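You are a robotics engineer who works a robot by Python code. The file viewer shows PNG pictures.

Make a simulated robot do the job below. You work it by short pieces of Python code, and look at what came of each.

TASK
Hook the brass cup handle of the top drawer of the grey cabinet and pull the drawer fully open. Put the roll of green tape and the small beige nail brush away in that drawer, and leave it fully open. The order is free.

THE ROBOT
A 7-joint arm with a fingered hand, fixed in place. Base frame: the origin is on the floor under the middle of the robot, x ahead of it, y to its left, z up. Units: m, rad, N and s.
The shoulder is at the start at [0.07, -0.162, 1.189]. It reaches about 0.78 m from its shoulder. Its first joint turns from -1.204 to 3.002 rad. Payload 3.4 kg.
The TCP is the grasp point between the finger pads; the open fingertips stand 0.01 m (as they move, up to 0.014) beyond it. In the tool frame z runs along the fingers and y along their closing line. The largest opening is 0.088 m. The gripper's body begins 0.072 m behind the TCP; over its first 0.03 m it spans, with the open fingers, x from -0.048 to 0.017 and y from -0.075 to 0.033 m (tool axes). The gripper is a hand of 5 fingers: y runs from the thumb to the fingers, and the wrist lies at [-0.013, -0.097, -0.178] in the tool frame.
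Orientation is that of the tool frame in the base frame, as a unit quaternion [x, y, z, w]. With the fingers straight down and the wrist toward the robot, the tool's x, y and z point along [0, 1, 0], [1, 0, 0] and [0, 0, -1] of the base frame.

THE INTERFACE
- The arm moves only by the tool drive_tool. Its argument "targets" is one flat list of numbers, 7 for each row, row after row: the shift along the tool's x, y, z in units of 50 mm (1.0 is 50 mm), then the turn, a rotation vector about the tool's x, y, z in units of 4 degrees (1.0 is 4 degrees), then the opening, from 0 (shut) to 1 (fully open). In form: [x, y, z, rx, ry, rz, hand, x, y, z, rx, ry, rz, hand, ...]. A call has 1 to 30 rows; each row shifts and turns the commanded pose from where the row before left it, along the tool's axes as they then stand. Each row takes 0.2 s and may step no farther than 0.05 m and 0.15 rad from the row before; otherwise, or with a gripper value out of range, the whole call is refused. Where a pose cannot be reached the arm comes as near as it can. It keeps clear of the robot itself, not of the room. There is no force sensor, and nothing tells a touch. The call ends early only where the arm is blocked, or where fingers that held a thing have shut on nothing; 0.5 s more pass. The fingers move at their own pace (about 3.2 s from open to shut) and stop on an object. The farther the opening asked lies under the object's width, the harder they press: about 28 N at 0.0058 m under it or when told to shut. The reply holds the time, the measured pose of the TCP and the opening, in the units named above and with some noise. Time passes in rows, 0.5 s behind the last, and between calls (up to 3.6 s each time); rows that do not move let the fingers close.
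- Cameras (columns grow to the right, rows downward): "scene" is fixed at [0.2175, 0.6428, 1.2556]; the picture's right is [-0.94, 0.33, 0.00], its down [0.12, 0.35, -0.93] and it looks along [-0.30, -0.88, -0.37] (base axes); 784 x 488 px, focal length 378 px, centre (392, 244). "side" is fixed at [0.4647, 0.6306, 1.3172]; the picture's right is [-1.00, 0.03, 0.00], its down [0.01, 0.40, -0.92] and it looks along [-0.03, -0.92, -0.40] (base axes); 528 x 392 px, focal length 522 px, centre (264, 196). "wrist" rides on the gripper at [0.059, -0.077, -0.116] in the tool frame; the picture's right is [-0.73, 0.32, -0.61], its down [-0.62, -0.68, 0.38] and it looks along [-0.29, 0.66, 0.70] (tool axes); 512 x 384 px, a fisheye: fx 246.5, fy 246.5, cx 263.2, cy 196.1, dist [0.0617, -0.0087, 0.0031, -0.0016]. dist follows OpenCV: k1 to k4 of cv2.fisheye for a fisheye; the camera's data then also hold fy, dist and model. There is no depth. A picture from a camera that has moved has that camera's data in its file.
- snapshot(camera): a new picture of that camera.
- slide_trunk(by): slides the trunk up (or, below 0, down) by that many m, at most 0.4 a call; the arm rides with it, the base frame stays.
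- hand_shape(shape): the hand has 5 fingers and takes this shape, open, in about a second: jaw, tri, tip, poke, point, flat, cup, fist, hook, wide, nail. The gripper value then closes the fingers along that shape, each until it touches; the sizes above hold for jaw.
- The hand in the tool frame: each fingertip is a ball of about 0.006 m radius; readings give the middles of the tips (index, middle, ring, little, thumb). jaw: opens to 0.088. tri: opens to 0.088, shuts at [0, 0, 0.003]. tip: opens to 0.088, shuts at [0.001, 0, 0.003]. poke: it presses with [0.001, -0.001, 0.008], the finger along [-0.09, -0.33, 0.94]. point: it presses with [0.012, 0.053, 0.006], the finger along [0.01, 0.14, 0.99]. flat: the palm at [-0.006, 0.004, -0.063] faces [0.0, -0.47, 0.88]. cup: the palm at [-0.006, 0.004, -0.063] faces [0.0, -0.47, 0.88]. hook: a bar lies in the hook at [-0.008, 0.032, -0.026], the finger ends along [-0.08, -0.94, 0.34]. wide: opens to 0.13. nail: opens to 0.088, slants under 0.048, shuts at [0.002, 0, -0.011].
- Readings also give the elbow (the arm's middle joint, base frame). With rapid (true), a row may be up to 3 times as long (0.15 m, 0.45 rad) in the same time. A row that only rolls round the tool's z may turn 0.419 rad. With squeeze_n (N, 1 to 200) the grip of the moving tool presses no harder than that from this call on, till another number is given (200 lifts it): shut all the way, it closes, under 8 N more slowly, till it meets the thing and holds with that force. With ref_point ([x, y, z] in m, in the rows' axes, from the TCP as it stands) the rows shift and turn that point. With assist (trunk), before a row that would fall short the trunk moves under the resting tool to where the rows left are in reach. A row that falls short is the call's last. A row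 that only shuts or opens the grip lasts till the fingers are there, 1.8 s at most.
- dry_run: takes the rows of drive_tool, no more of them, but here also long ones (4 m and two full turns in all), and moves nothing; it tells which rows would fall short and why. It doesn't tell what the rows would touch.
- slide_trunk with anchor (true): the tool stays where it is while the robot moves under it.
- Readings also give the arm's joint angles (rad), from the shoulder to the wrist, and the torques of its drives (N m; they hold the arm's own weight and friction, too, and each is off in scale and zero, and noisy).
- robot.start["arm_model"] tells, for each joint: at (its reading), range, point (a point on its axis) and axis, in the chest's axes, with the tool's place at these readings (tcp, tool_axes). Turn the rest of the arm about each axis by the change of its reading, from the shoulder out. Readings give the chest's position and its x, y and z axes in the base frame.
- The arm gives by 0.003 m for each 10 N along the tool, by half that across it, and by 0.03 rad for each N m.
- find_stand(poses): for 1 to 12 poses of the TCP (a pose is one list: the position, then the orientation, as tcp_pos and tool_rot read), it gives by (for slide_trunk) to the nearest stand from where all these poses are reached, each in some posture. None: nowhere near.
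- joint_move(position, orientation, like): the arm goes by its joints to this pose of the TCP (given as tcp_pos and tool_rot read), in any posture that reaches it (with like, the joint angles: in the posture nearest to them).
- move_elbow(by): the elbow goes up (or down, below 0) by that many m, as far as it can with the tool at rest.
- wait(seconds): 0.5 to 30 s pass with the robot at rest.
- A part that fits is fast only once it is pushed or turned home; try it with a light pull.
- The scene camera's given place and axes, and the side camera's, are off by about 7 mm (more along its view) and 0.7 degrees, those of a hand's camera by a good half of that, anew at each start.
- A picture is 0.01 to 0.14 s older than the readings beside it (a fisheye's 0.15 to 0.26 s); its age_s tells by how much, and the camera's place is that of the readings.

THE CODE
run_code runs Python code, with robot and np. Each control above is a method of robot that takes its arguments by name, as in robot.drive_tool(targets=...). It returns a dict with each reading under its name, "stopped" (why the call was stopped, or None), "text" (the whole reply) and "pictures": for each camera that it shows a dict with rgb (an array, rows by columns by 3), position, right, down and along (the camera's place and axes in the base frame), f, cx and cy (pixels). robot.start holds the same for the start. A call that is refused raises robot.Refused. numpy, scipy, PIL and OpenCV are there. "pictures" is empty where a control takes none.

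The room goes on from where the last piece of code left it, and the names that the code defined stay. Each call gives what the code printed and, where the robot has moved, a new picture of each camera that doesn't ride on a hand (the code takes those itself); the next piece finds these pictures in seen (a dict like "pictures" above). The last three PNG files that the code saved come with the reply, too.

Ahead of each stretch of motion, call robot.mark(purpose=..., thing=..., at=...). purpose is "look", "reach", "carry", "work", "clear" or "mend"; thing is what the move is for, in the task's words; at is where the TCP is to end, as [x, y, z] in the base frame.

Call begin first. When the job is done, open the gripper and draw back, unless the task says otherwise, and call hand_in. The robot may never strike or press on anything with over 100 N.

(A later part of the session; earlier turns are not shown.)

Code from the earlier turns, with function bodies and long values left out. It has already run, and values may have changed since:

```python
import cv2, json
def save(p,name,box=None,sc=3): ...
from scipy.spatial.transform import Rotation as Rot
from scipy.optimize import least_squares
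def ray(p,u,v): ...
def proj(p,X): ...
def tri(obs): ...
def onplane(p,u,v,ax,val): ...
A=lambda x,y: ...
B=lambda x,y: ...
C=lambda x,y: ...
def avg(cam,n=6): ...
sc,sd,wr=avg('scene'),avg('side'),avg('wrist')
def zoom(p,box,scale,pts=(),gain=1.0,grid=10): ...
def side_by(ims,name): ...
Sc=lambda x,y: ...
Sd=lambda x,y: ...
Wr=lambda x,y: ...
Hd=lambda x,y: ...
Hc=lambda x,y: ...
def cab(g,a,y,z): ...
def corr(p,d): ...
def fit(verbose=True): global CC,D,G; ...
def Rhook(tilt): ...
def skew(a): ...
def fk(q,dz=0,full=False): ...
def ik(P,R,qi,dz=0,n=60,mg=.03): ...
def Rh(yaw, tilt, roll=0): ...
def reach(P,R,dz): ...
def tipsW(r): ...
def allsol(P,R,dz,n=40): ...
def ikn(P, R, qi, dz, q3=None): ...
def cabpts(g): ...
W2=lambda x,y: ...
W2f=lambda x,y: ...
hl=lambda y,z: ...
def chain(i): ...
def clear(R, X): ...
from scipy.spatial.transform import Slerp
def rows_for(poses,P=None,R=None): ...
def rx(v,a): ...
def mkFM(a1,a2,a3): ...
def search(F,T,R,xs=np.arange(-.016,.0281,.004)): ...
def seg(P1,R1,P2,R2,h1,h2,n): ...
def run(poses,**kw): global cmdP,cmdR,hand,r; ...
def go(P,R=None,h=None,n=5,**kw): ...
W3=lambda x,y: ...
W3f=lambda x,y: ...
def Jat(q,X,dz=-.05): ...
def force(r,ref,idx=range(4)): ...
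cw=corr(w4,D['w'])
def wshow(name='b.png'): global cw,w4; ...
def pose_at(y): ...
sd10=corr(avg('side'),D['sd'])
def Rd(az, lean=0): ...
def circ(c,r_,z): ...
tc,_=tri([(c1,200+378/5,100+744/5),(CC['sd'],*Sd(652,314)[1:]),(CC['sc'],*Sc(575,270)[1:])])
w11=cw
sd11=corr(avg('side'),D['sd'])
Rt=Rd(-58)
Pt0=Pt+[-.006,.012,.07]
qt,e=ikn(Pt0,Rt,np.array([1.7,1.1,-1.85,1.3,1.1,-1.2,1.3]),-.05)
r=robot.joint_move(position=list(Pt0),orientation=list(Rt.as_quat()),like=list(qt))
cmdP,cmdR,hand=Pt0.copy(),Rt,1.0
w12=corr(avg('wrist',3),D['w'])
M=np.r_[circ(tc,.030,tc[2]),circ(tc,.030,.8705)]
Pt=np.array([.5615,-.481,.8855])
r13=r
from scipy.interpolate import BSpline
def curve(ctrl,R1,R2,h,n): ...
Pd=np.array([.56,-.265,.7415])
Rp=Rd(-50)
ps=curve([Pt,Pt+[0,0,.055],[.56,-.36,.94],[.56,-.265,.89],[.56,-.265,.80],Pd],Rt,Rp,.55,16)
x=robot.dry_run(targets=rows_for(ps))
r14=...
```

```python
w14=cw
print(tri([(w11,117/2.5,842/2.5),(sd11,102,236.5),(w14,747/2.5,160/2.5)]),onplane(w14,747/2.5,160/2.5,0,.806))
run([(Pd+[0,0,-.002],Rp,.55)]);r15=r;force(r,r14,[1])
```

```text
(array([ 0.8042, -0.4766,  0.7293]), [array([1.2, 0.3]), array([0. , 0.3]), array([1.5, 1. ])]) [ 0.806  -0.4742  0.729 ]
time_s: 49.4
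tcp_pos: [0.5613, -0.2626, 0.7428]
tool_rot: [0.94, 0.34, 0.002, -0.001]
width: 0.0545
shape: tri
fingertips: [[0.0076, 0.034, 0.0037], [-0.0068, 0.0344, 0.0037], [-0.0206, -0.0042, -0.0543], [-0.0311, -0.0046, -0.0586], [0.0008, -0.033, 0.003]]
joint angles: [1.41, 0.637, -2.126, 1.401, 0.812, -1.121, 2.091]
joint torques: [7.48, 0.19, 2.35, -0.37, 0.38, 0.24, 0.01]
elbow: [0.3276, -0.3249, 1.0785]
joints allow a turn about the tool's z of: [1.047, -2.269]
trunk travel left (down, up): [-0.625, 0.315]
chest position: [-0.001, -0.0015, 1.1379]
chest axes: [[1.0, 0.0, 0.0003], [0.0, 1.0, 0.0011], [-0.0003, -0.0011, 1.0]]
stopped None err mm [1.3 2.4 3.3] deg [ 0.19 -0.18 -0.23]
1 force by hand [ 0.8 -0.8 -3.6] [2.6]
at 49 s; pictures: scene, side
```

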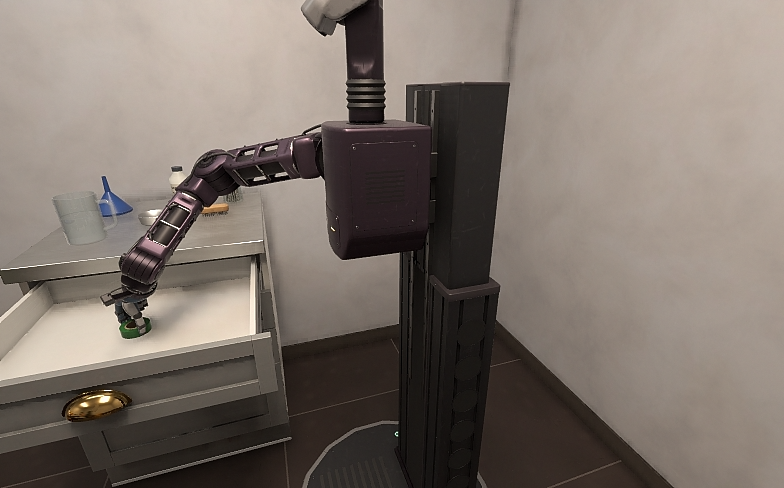

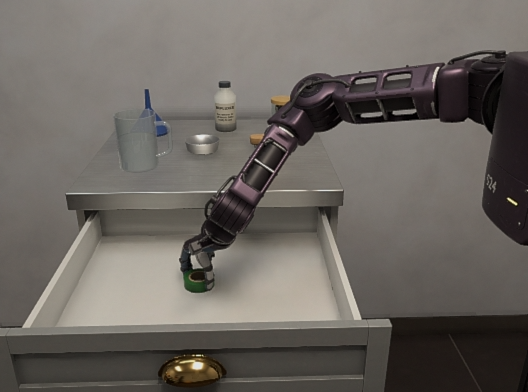

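```python
Rb=Rd(-90);Pb0=np.array([.404,-.685,.962])
st=Pd+[0,0,.001]
path=curve([st,st+[0,0,.10],[.53,-.32,.955],[.45,-.53,.985],Pb0],Rp,Rb,.86,21)
path=[(p_,r_,.86 if i<8 else .75) for i,(p_,r_,_) in enumerate(path)]
ps=[(st,Rp,.55),(st,Rp,.86)]
x=robot.dry_run(targets=rows_for(ps+path+[(np.array([.403,-.70,.9]),Rb,.75)]));print(x['text'])
if x['text'].startswith('every'):
    robot.mark(purpose='clear',thing='roll of green tape',at=list(st))
    run(ps)
    if r['width']>.068:
        robot.mark(purpose='reach',thing='small beige nail brush',at=[.403,-.696,.9])
        run(path);r16=r;wshow();w16=cw
```

```text
every row is in reach
fingertips at the last pose, as now bent (base frame): [[0.41, -0.734, 0.896], [0.396, -0.735, 0.897], [0.382, -0.696, 0.955], [0.372, -0.695, 0.959], [0.403, -0.667, 0.897]]
time_s: 50.9
tcp_pos: [0.5597, -0.2636, 0.7414]
tool_rot: [0.941, 0.339, 0.0, -0.002]
width: 0.0775
shape: tri
fingertips: [[0.0085, 0.0435, 0.0042], [-0.0072, 0.0435, 0.004], [-0.0206, -0.0048, -0.0476], [-0.0297, -0.0074, -0.0521], [-0.0001, -0.045, 0.0029]]
joint angles: [1.41, 0.641, -2.126, 1.407, 0.813, -1.124, 2.087]
joint torques: [11.91, 0.48, 3.91, -0.68, -0.16, -0.22, 0.07]
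elbow: [0.3276, -0.3251, 1.0816]
joints allow a turn about the tool's z of: [1.047, -1.222]
trunk travel left (down, up): [-0.625, 0.315]
chest position: [0.0028, -0.0018, 1.1393]
chest axes: [[1.0, 0.0, -0.001], [0.0, 1.0, 0.0017], [0.001, -0.0017, 1.0]]
stopped None err mm [-0.3  1.4 -1.1] deg [ 0.22  0.08 -0.38]
time_s: 55.7
tcp_pos: [0.4025, -0.6862, 0.9611]
tool_rot: [1.0, 0.0, -0.001, -0.001]
width: 0.0658
shape: tri
fingertips: [[0.0073, 0.0387, 0.0045], [-0.0075, 0.0372, 0.0044], [-0.0217, -0.0062, -0.0461], [-0.0307, -0.0072, -0.0517], [0.0005, -0.0391, 0.0026]]
joint angles: [2.019, 1.328, -2.227, 0.958, 1.161, -1.23, 1.3]
joint torques: [6.94, -5.45, 3.7, -0.96, -0.3, 0.08, 0.11]
elbow: [0.1643, -0.4548, 1.1653]
joints allow a turn about the tool's z of: [0.524, -1.396]
trunk travel left (down, up): [-0.625, 0.315]
chest position: [0.001, -0.0047, 1.1397]
chest axes: [[1.0, 0.0, -0.0004], [0.0, 1.0, 0.0029], [0.0004, -0.0029, 1.0]]
stopped None err mm [-1.5 -1.2 -0.9] deg [ 0.11  0.11 -0.  ]
at 56 s; pictures: scene, side, b.png
```

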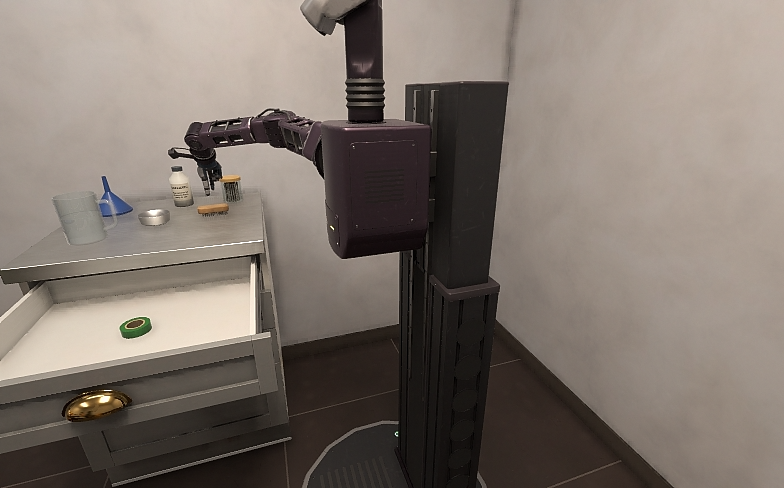

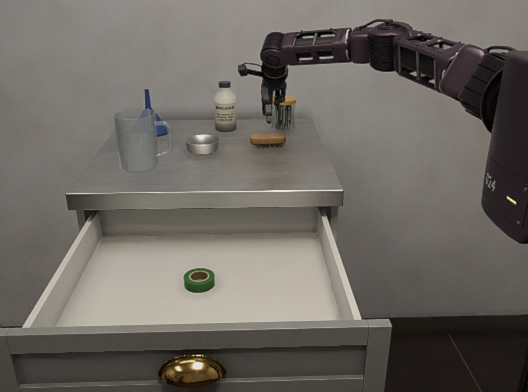

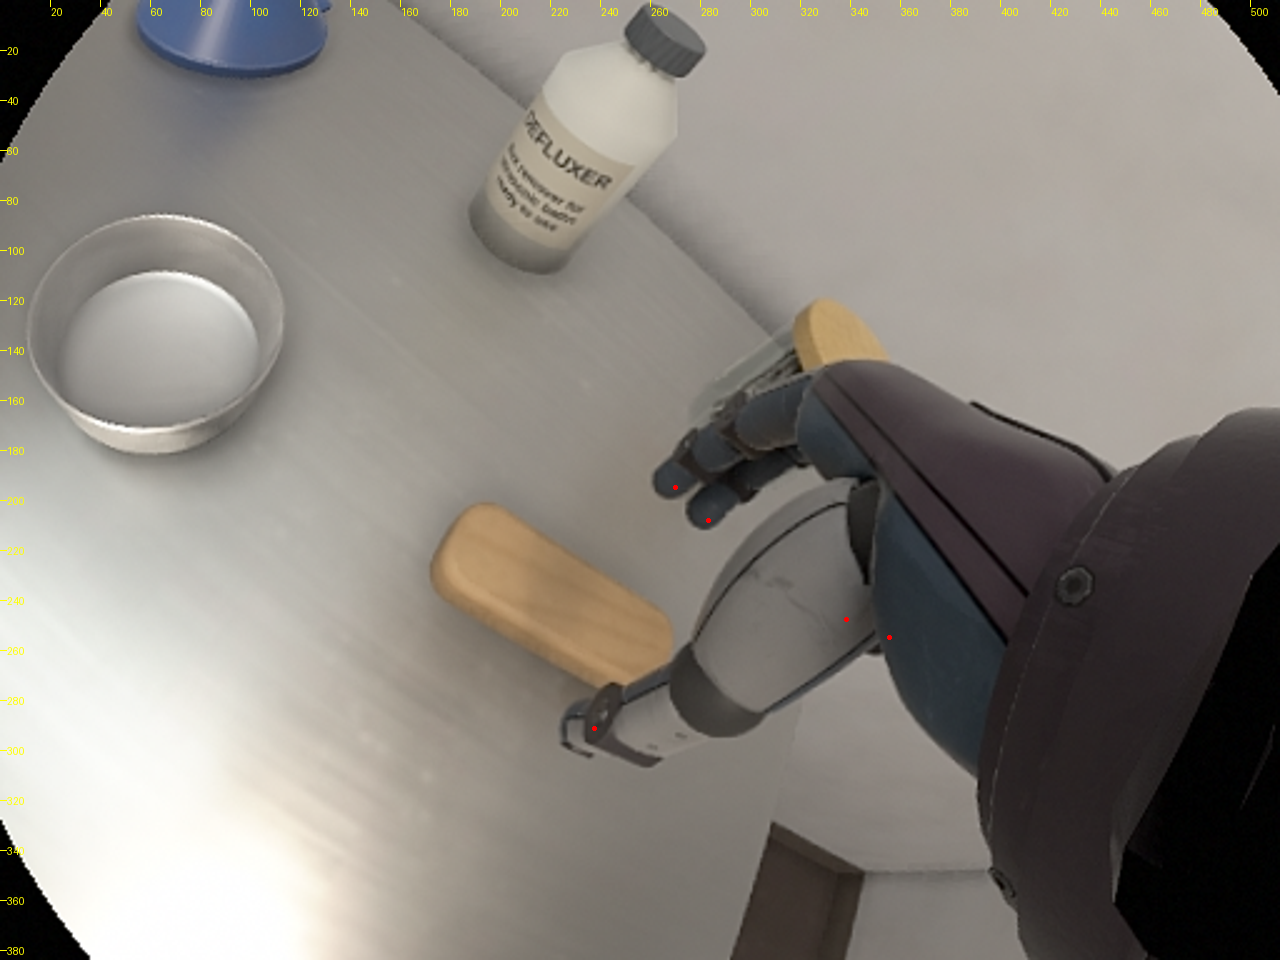

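```python
sd16=corr(avg('side'),D['sd']);cw0=CC['w0']
def outline(p,box,skip=None):
    a=np.asarray(p['rgb'],float);m=((a[...,0]-a[...,2])/(a[...,0]+1)>.27).astype(np.uint8)
    mm=np.zeros_like(m);mm[box[1]:box[3],box[0]:box[2]]=m[box[1]:box[3],box[0]:box[2]]
    c=max(cv2.findContours(mm,cv2.RETR_EXTERNAL,cv2.CHAIN_APPROX_NONE)[0],key=cv2.contourArea)[:,0]+.5
    return c
O=[(w16,outline(w16,(165,195,275,280))),(sd16,outline(sd16,(245,131,292,146))),(cw0,outline(cw0,(315,345,352,384)))]
def rbox(x):
    cx_,cy_,yaw,L,W,z0,z1=x;rr=.009;re=.003;P=[]
    for sx in(1,-1):
        for sy in(1,-1):
            for a in np.linspace(0,np.pi/2,5):
                for r_,z in((rr-re,z1),(rr-.3*re,z1-.3*re),(rr,z1-re),(rr,z0+re),(rr-.3*re,z0+.3*re),(rr-re,z0)):
                    P.append([sx*(L/2-rr+r_*np.cos(a)),sy*(W/2-rr+r_*np.sin(a)),z])
    return Rot.from_euler('z',yaw).apply(P)+[cx_,cy_,0]
an=np.radians(np.arange(0,360,10));dirs=np.stack([np.cos(an),np.sin(an)])
def res(x):
    o=[]
    for k,(p_,c) in enumerate(O):
        d=(proj(p_,rbox(x))@dirs).max(0)-((c@dirs).max(0)+.4);g=np.degrees(an)
        if k==0:d=d[(g<15)|(g>110)]
        if k==2:d=d[(g>195)|(g<5)]
        o+=list(d)
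    return o
o=least_squares(res,[.403,-.696,0,.09,.032,.887,.906],x_scale=.01);bx=o.x;print(bx,np.sqrt(np.mean(o.fun**2)))
side_by([zoom(w16,(160,185,290,295),5,proj(w16,rbox(bx))),zoom(sd16,(240,100,300,160),10,list(proj(sd16,rbox(bx)))+list(proj(sd16,tipsW(r16))))],'a.png')
```

```text
[ 0.404  -0.7009  0.0576  0.0936  0.037   0.8846  0.9045] 0.6809109318574041
at 56 s; pictures: a.png
```

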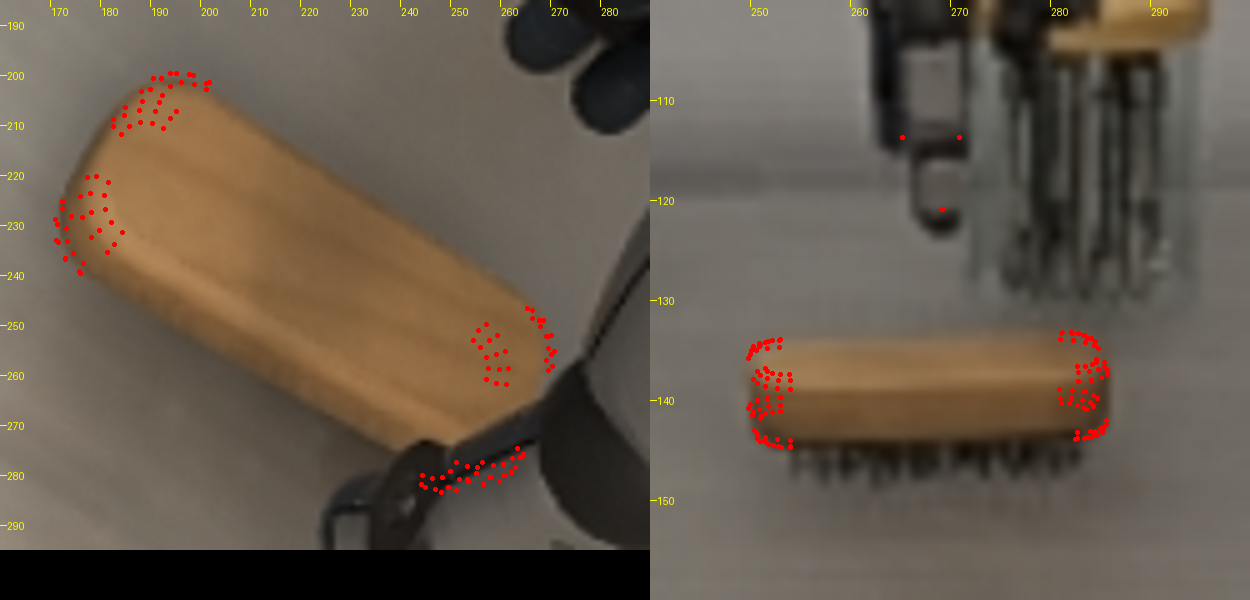

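```python
Rb=Rd(-87);Pb=np.array([.4035,-.7005,.898])
ps=curve([cmdP,Pb+[0,0,.042],Pb],cmdR,Rb,.70,6)+[(Pb,Rb,.27)]
robot.mark(purpose='reach',thing='small beige nail brush',at=list(Pb))
run(ps,squeeze_n=12);r17=r;print(tipsW(r));wshow()
zoom(avg('side',3),(220,80,320,170),9,(),1.4).save('a.png')
```

```text
time_s: 59.3
tcp_pos: [0.4029, -0.6991, 0.8967]
tool_rot: [1.0, 0.026, -0.001, 0.001]
width: 0.0285
shape: tri
fingertips: [[0.0066, 0.019, 0.003], [-0.0076, 0.019, 0.0045], [-0.0201, -0.0054, -0.0542], [-0.0319, -0.0051, -0.059], [-0.0004, -0.0247, 0.0039]]
joint angles: [1.696, 1.299, -2.103, 0.836, 1.232, -1.011, 1.279]
joint torques: [7.23, -1.23, 3.26, -1.54, -0.25, 0.1, 0.11]
elbow: [0.1783, -0.451, 1.1391]
joints allow a turn about the tool's z of: [0.349, -0.873]
trunk travel left (down, up): [-0.625, 0.315]
chest position: [0.001, -0.0048, 1.1399]
chest axes: [[1.0, 0.0, -0.0004], [0.0, 1.0, 0.003], [0.0004, -0.003, 1.0]]
stopped None err mm [-0.6  1.4 -1.3] deg [-0.12  0.11 -0.02]
[[ 0.4105 -0.7177  0.8937]
 [ 0.3963 -0.7185  0.8923]
 [ 0.3827 -0.6946  0.9509]
 [ 0.3709 -0.6955  0.9558]
 [ 0.4012 -0.6745  0.8928]]
at 59 s; pictures: scene, side, b.png, a.png
```

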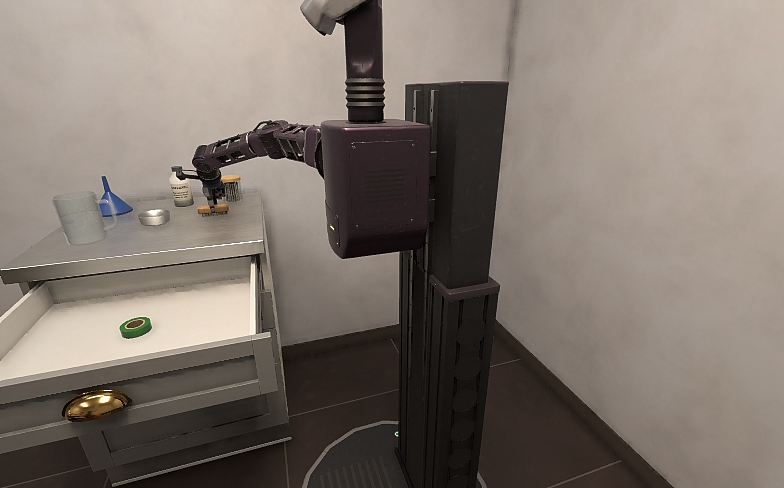

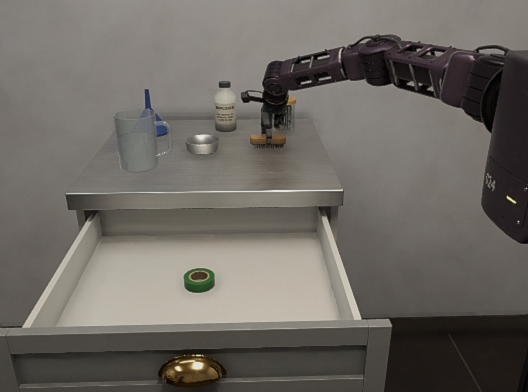

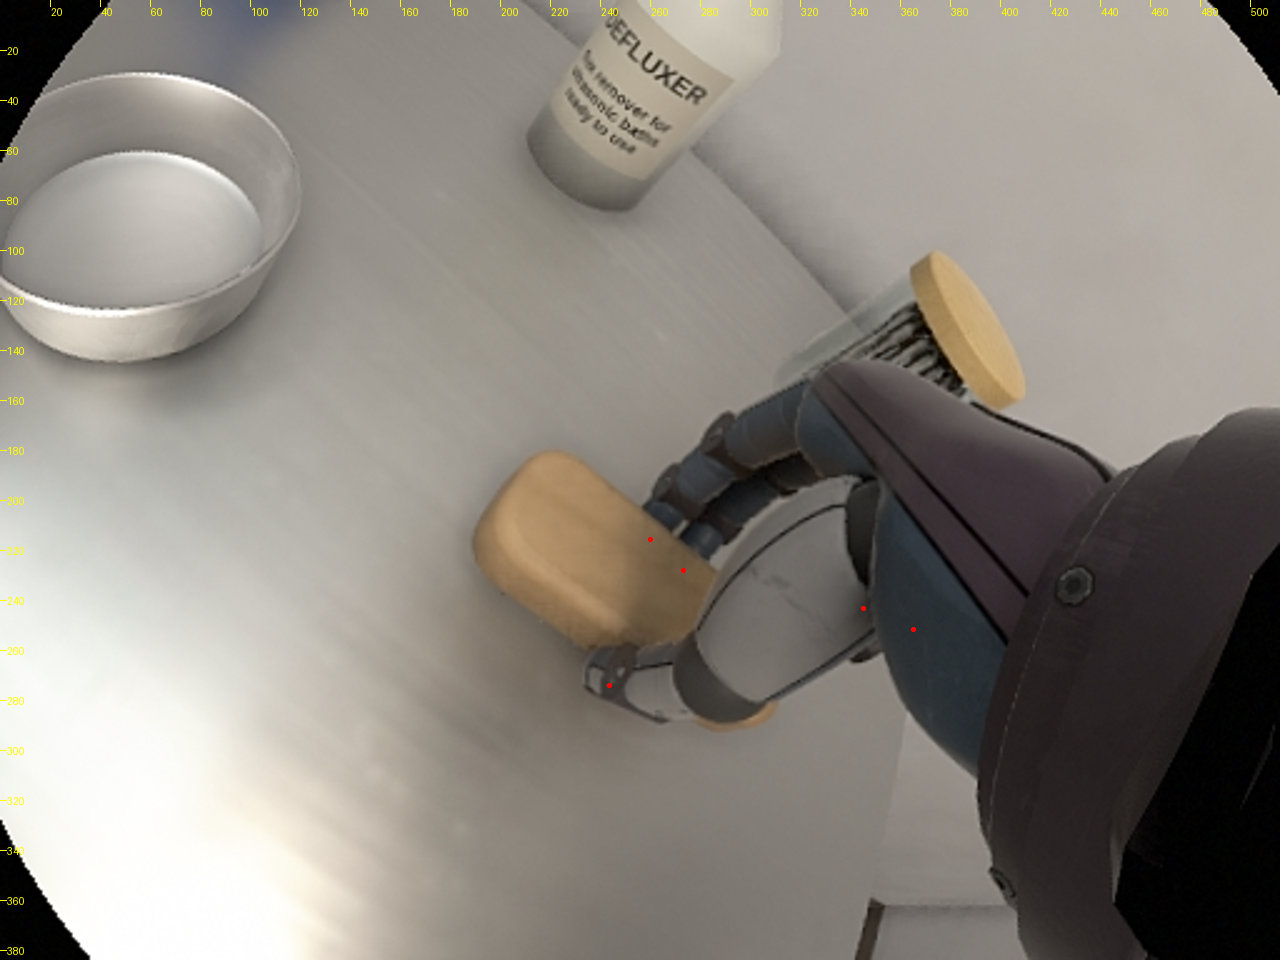

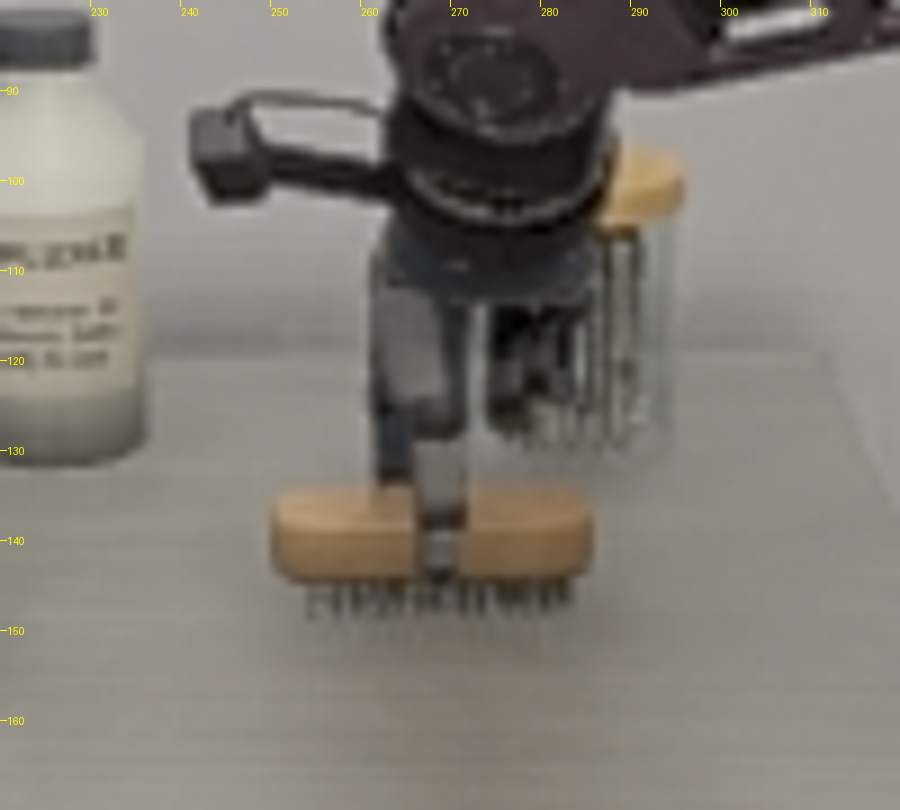

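```python
Pe=np.array([.44,-.285,.7535]);Re=Rd(-55)
ps=curve([Pb,Pb+[0,0,.06],[.43,-.40,.965],[.44,-.285,.905],[.44,-.285,.81],Pe],Rb,Re,.2,21)
x=robot.dry_run(targets=rows_for(ps));print(x['text'])
if x['text'].startswith('every'):
    robot.mark(purpose='carry',thing='small beige nail brush',at=list(Pe))
    run(ps);r18=r;wshow()
    zoom(avg('side',3),(170,190,320,310),8,(),1.2).save('a.png')
```

```text
would fall short: row 8, 9, 10, 11 (row 8: joint 3, 6 at its end (1 is at the shoulder); short by 0.031 m and 0.035 rad; another posture of the arm reaches the last pose; with assist the robot looks for a place from which the rows are in reach)
fingertips at the last pose, as now bent (base frame): [[0.457, -0.297, 0.751], [0.446, -0.305, 0.75], [0.421, -0.293, 0.808], [0.412, -0.299, 0.813], [0.427, -0.266, 0.751]]
at 59 s; pictures: scene, side
```

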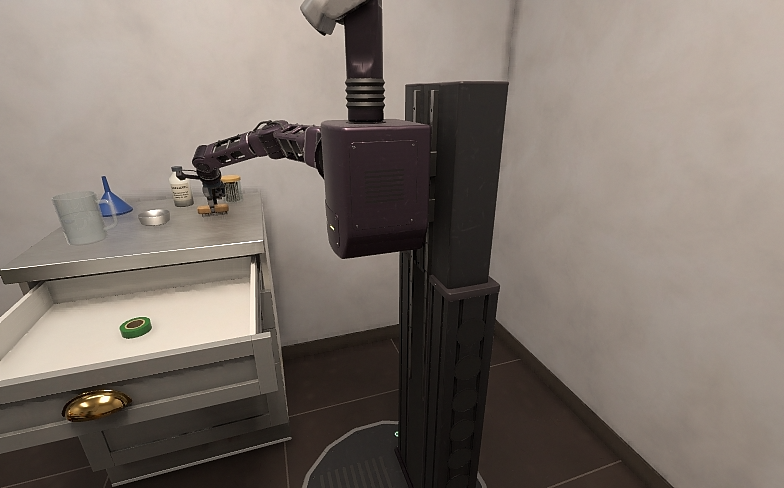

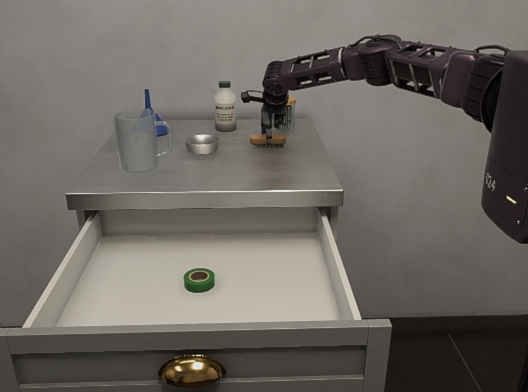

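```python
Pe=np.array([.45,-.285,.7535]);Re=Rd(-35)
ps=curve([Pb,Pb+[0,0,.06],[.44,-.40,.96],[.45,-.285,.905],[.45,-.285,.81],Pe],Rb,Re,.2,21)
ps=[(p_,Rd(np.interp(p_[1],[-.70,-.46,-.32],[-87,-48,-35])),h) for p_,_,h in ps]
rows=np.array(rows_for(ps)).reshape(-1,7);print(np.linalg.norm(rows[:,:3],axis=1).max()*.05,np.radians(np.linalg.norm(rows[:,3:6],axis=1).max()*4))
print(np.array([p_[0] for p_ in ps])[5:15])
x=robot.dry_run(targets=rows_for(ps));print(x['text'])
if x['text'].startswith('every'):
    robot.mark(purpose='carry',thing='small beige nail brush',at=list(Pe))
    run(ps);r18=r;wshow()
    zoom(avg('side',3),(170,190,320,310),8,(),1.2).save('a.png')
```

```text
0.04102684669606796 0.11162709365744923
[[ 0.4151 -0.6049  0.9562]
 [ 0.4194 -0.5697  0.9586]
 [ 0.4239 -0.5321  0.959 ]
 [ 0.4287 -0.4927  0.9582]
 [ 0.4334 -0.4524  0.9559]
 [ 0.4379 -0.4119  0.9513]
 [ 0.4422 -0.3723  0.9432]
 [ 0.4456 -0.3355  0.929 ]
 [ 0.4482 -0.3051  0.9067]
 [ 0.4498 -0.2875  0.8764]]
every row is in reach
fingertips at the last pose, as now bent (base frame): [[0.47, -0.29, 0.75], [0.462, -0.302, 0.749], [0.435, -0.299, 0.808], [0.428, -0.308, 0.813], [0.431, -0.271, 0.751]]
time_s: 64.0
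tcp_pos: [0.4496, -0.2841, 0.7544]
tool_rot: [0.886, 0.463, 0.0, 0.0]
width: 0.0285
shape: tri
fingertips: [[0.0066, 0.019, 0.003], [-0.0077, 0.0187, 0.0027], [-0.021, -0.0044, -0.0549], [-0.0319, -0.0051, -0.059], [0.0004, -0.0252, 0.0039]]
joint angles: [1.433, 1.0, -2.196, 1.963, 0.454, -1.168, 2.098]
joint torques: [8.2, 0.55, 4.13, 0.17, -0.14, -0.11, 0.05]
elbow: [0.2523, -0.4097, 1.0954]
joints allow a turn about the tool's z of: [1.571, -1.047]
trunk travel left (down, up): [-0.625, 0.315]
chest position: [0.0002, -0.0022, 1.1389]
chest axes: [[1.0, 0.0, -0.0003], [0.0, 1.0, 0.0019], [0.0003, -0.0019, 1.0]]
stopped None err mm [-0.4  0.9  0.9] deg [0.   0.   0.18]
at 64 s; pictures: scene, side, b.png, a.png
```

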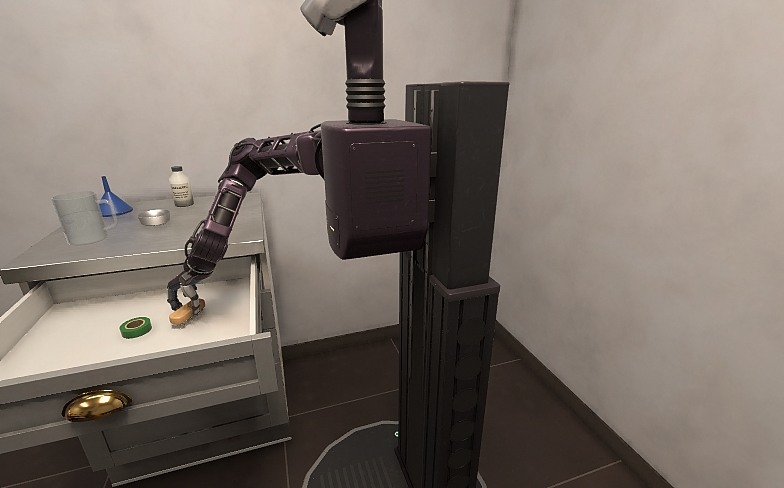

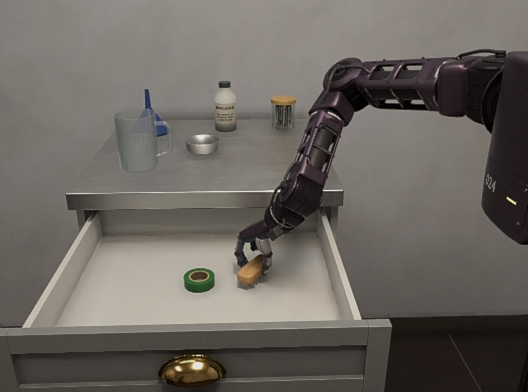

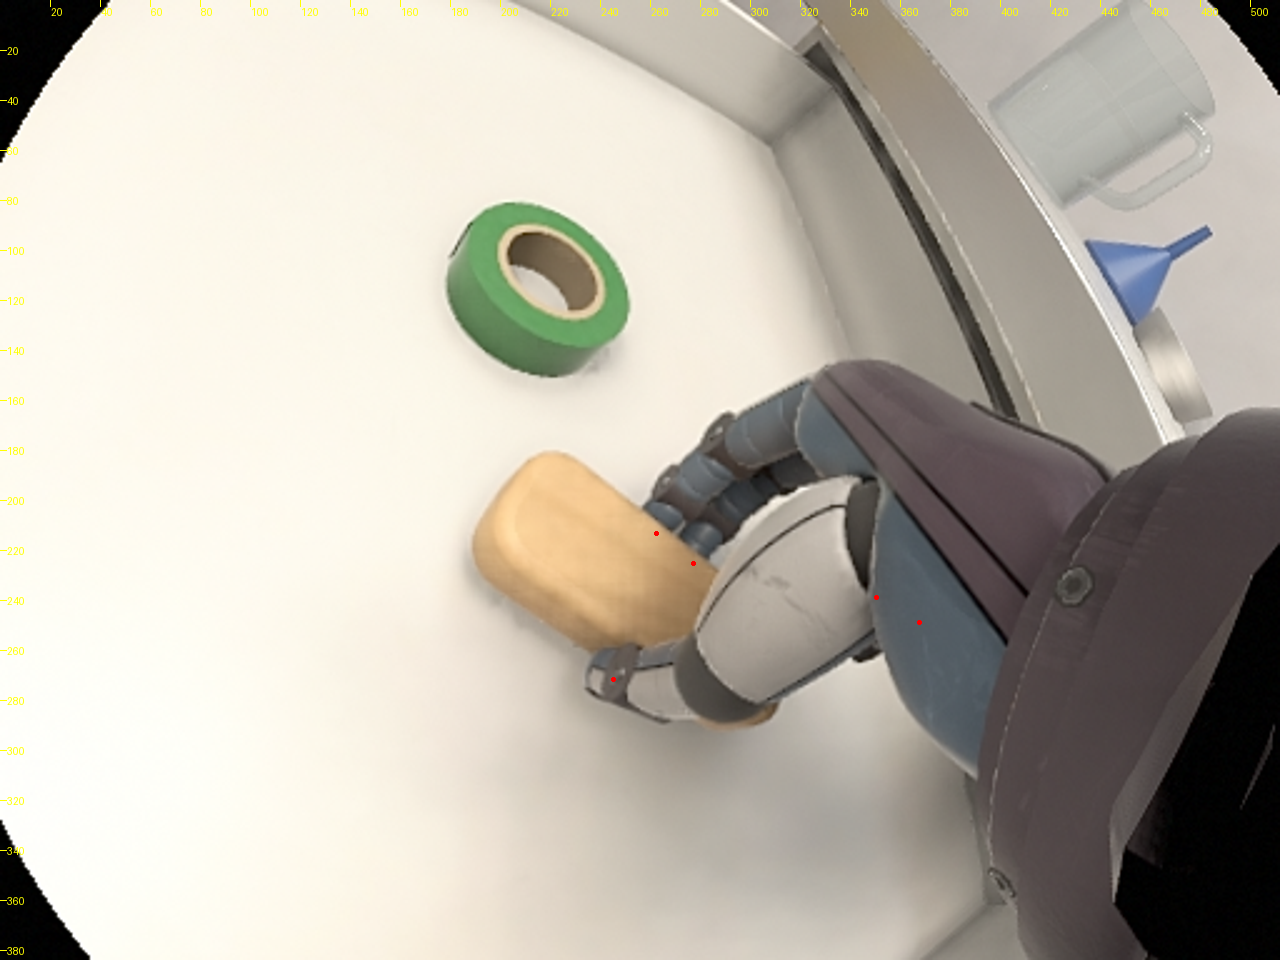

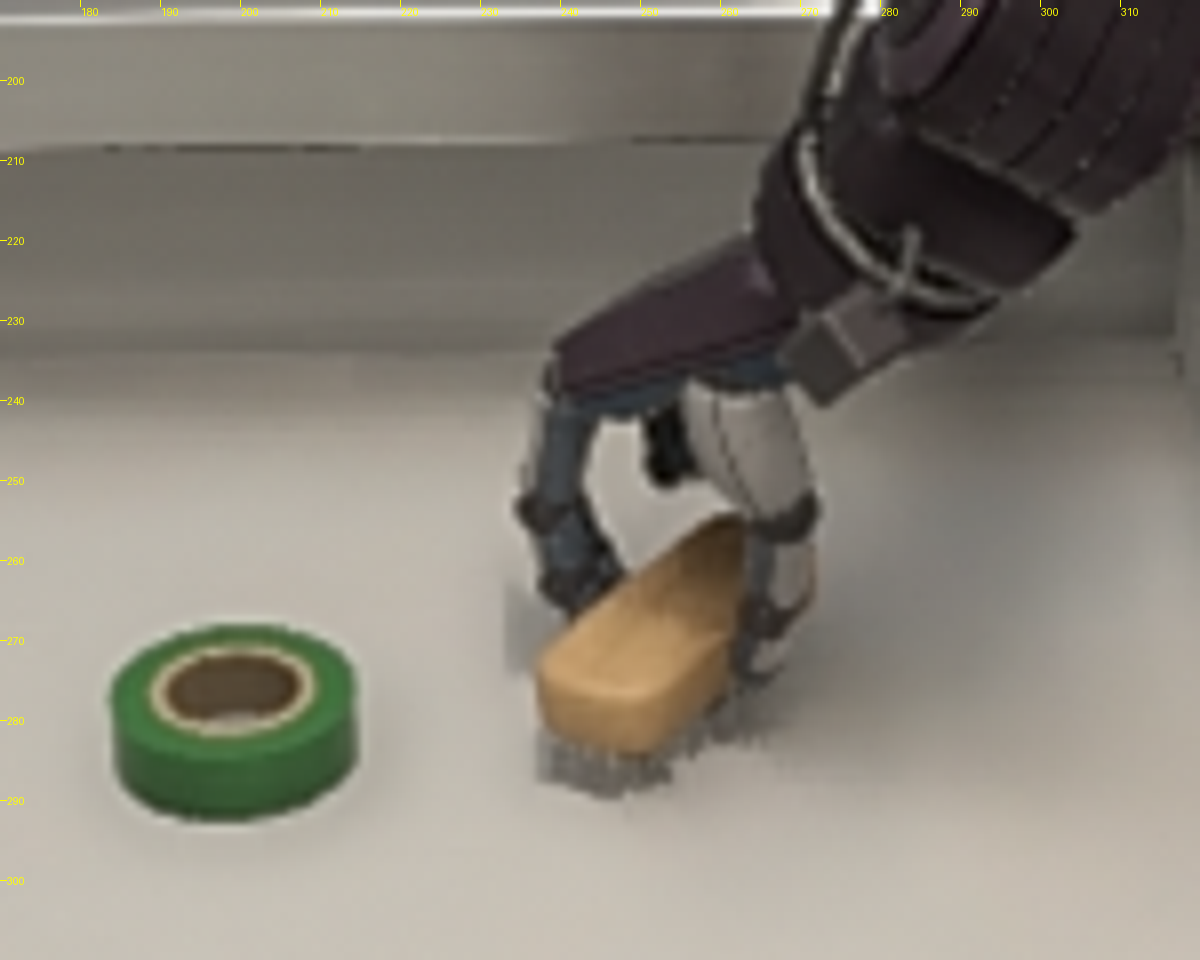

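```python
Pf=np.array([.45,-.285,.96]);Rf=Rd(-25)
up=curve([Pe,Pe+[0,0,.1],Pf],Re,Rf,1.0,9)
x=robot.dry_run(targets=rows_for(up));print(x['text'])
robot.mark(purpose='clear',thing='small beige nail brush',at=list(Pf))
run([(Pe,Re,.65)])
if r['width']>.045 and x['text'].startswith('every'):
    run(up);wshow()
sdF=avg('side');scF=avg('scene')
side_by([zoom(sd10,(345,305,400,345),11,(),1.5),zoom(sdF,(345,305,400,345),11,(),1.5)],'a.png')
side_by([zoom(sd,(60,60,400,392),2.2,(),1.3,50),zoom(sdF,(60,60,400,392),2.2,(),1.3,50)],'c.png')
```

```text
every row is in reach
fingertips at the last pose, as now bent (base frame): [[0.471, -0.287, 0.957], [0.465, -0.3, 0.957], [0.438, -0.303, 1.015], [0.433, -0.311, 1.019], [0.428, -0.275, 0.957]]
time_s: 66.1
tcp_pos: [0.4508, -0.2846, 0.7555]
tool_rot: [0.886, 0.463, 0.0, 0.0]
width: 0.0582
shape: tri
fingertips: [[0.0087, 0.0339, 0.0033], [-0.0068, 0.0341, 0.0028], [-0.0215, -0.006, -0.0459], [-0.0307, -0.0071, -0.0523], [0.0002, -0.0365, 0.003]]
joint angles: [1.433, 1.0, -2.196, 1.958, 0.454, -1.162, 2.096]
joint torques: [8.16, 1.54, 3.93, 0.43, -0.19, -0.15, 0.05]
elbow: [0.2523, -0.4097, 1.0954]
joints allow a turn about the tool's z of: [1.571, -1.047]
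trunk travel left (down, up): [-0.625, 0.315]
chest position: [0.0005, -0.0023, 1.1389]
chest axes: [[1.0, 0.0, -0.0006], [0.0, 1.0, 0.002], [0.0006, -0.002, 1.0]]
stopped None err mm [0.8 0.4 2. ] deg [0.   0.   0.18]
time_s: 68.3
tcp_pos: [0.451, -0.2828, 0.9587]
tool_rot: [0.844, 0.537, 0.001, -0.002]
width: 0.0856
shape: tri
fingertips: [[0.0084, 0.0494, 0.0016], [-0.0068, 0.0504, 0.0032], [-0.0215, -0.006, -0.0459], [-0.0307, -0.0071, -0.0523], [0.0004, -0.0496, 0.0013]]
joint angles: [2.007, 1.25, -2.082, 2.25, 0.963, -1.34, 1.532]
joint torques: [7.33, -3.38, 5.06, -0.79, -0.19, -0.04, 0.03]
elbow: [0.1846, -0.451, 1.1789]
joints allow a turn about the tool's z of: [0.698, -2.443]
trunk travel left (down, up): [-0.625, 0.315]
chest position: [0.0001, -0.0024, 1.1384]
chest axes: [[1.0, 0.0, -0.0002], [0.0, 1.0, 0.0021], [0.0002, -0.0021, 1.0]]
stopped None err mm [ 1.   2.2 -1.3] deg [ 0.25  0.03 -0.07]
at 68 s; pictures: scene, side, b.png, a.png, c.png
```

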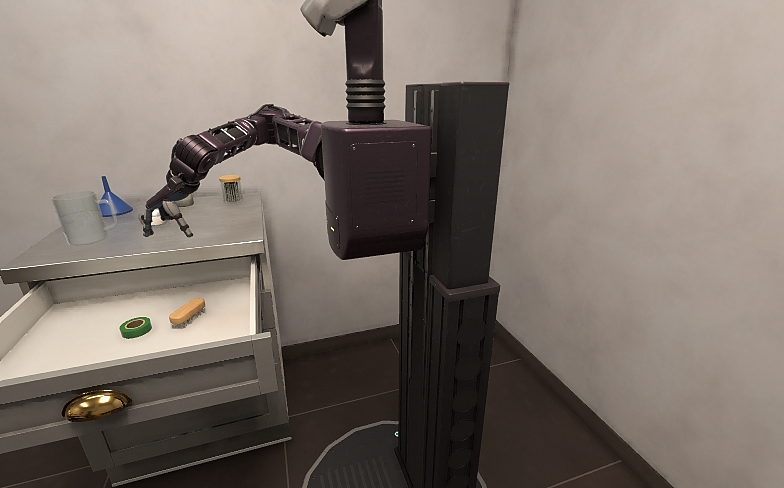

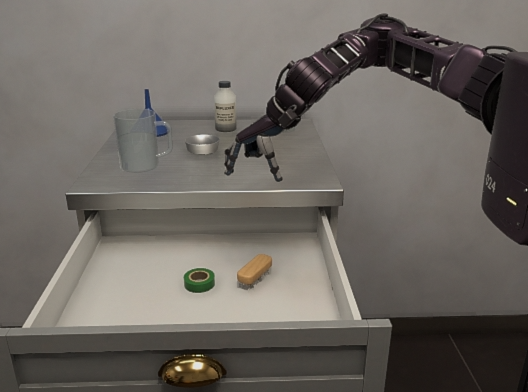

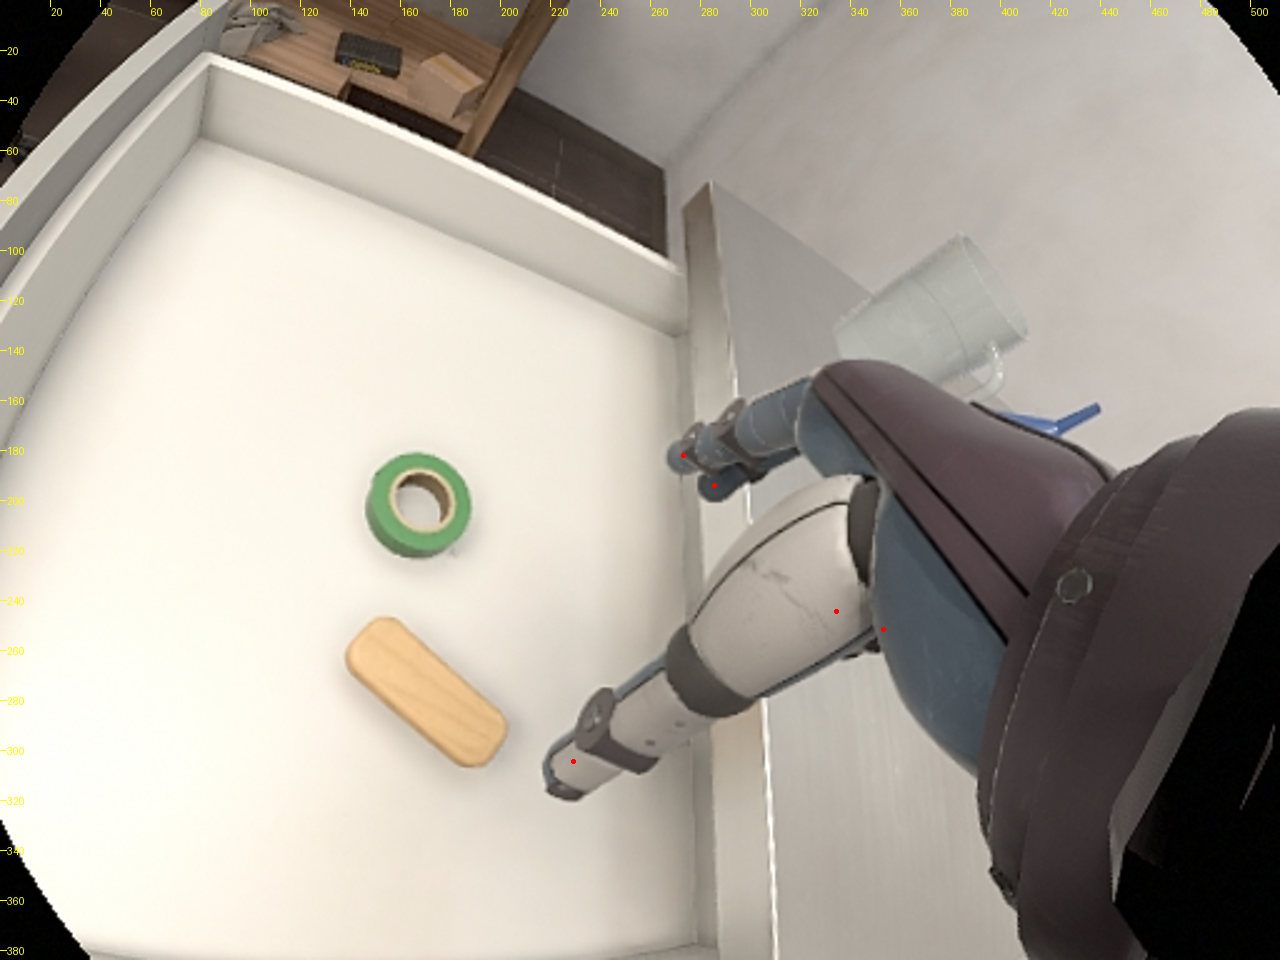

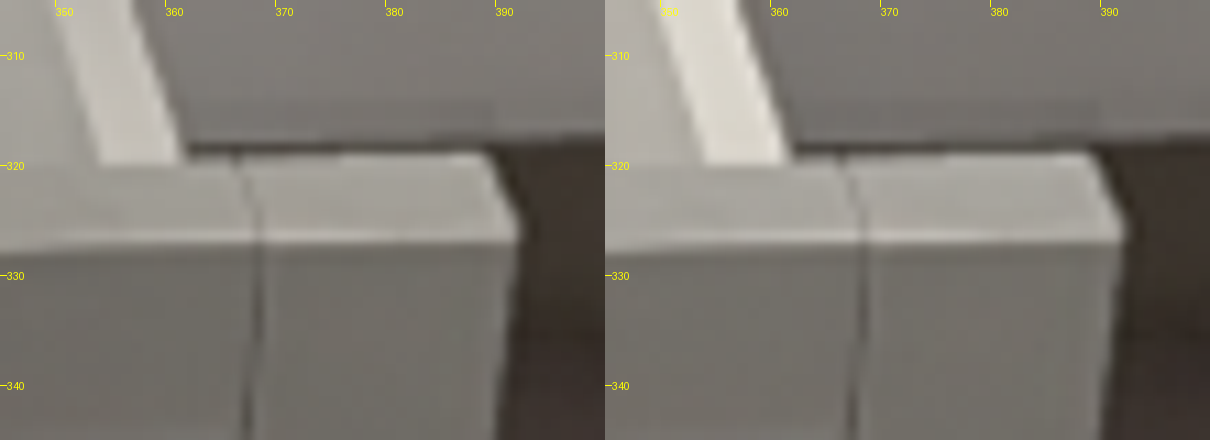

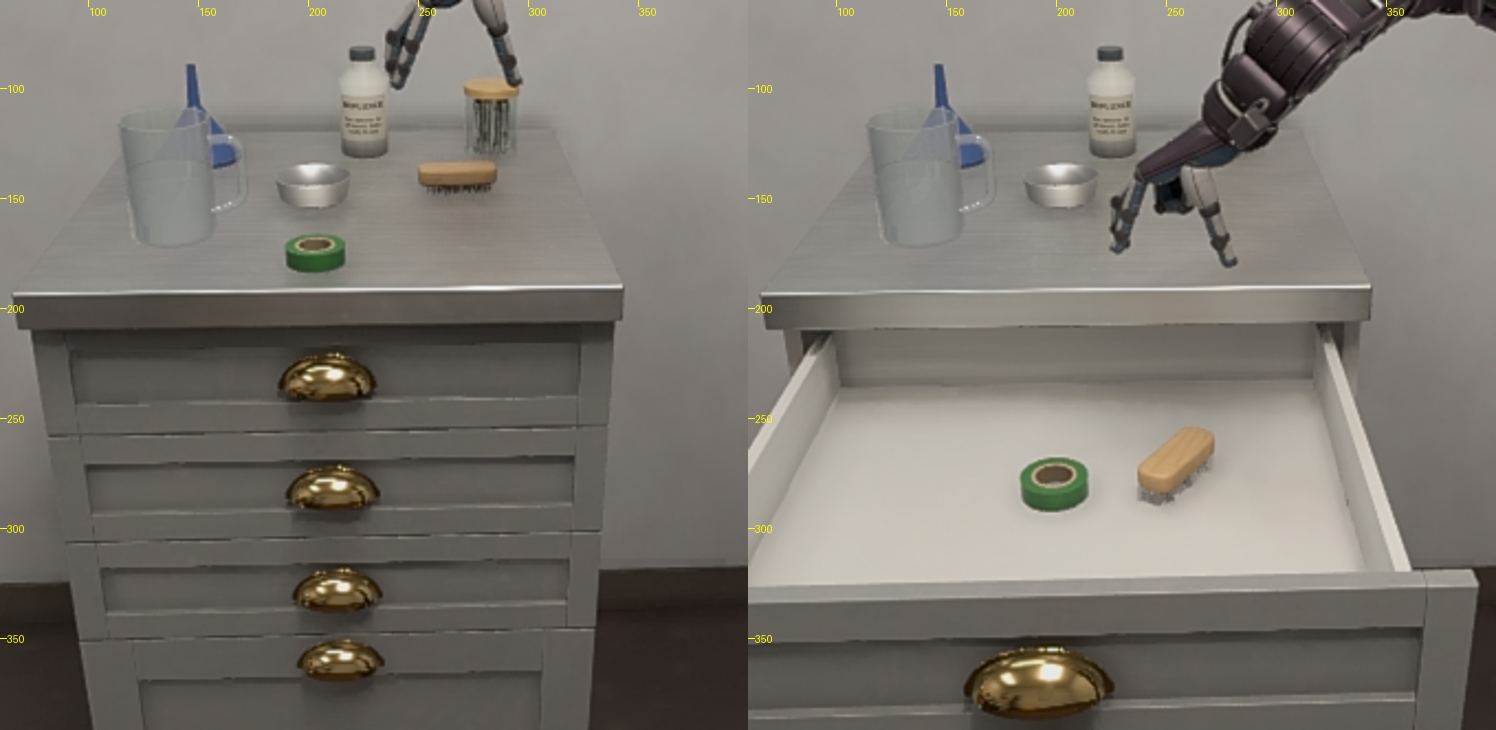

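Request:
hand_in()

```text
Handed in.
```

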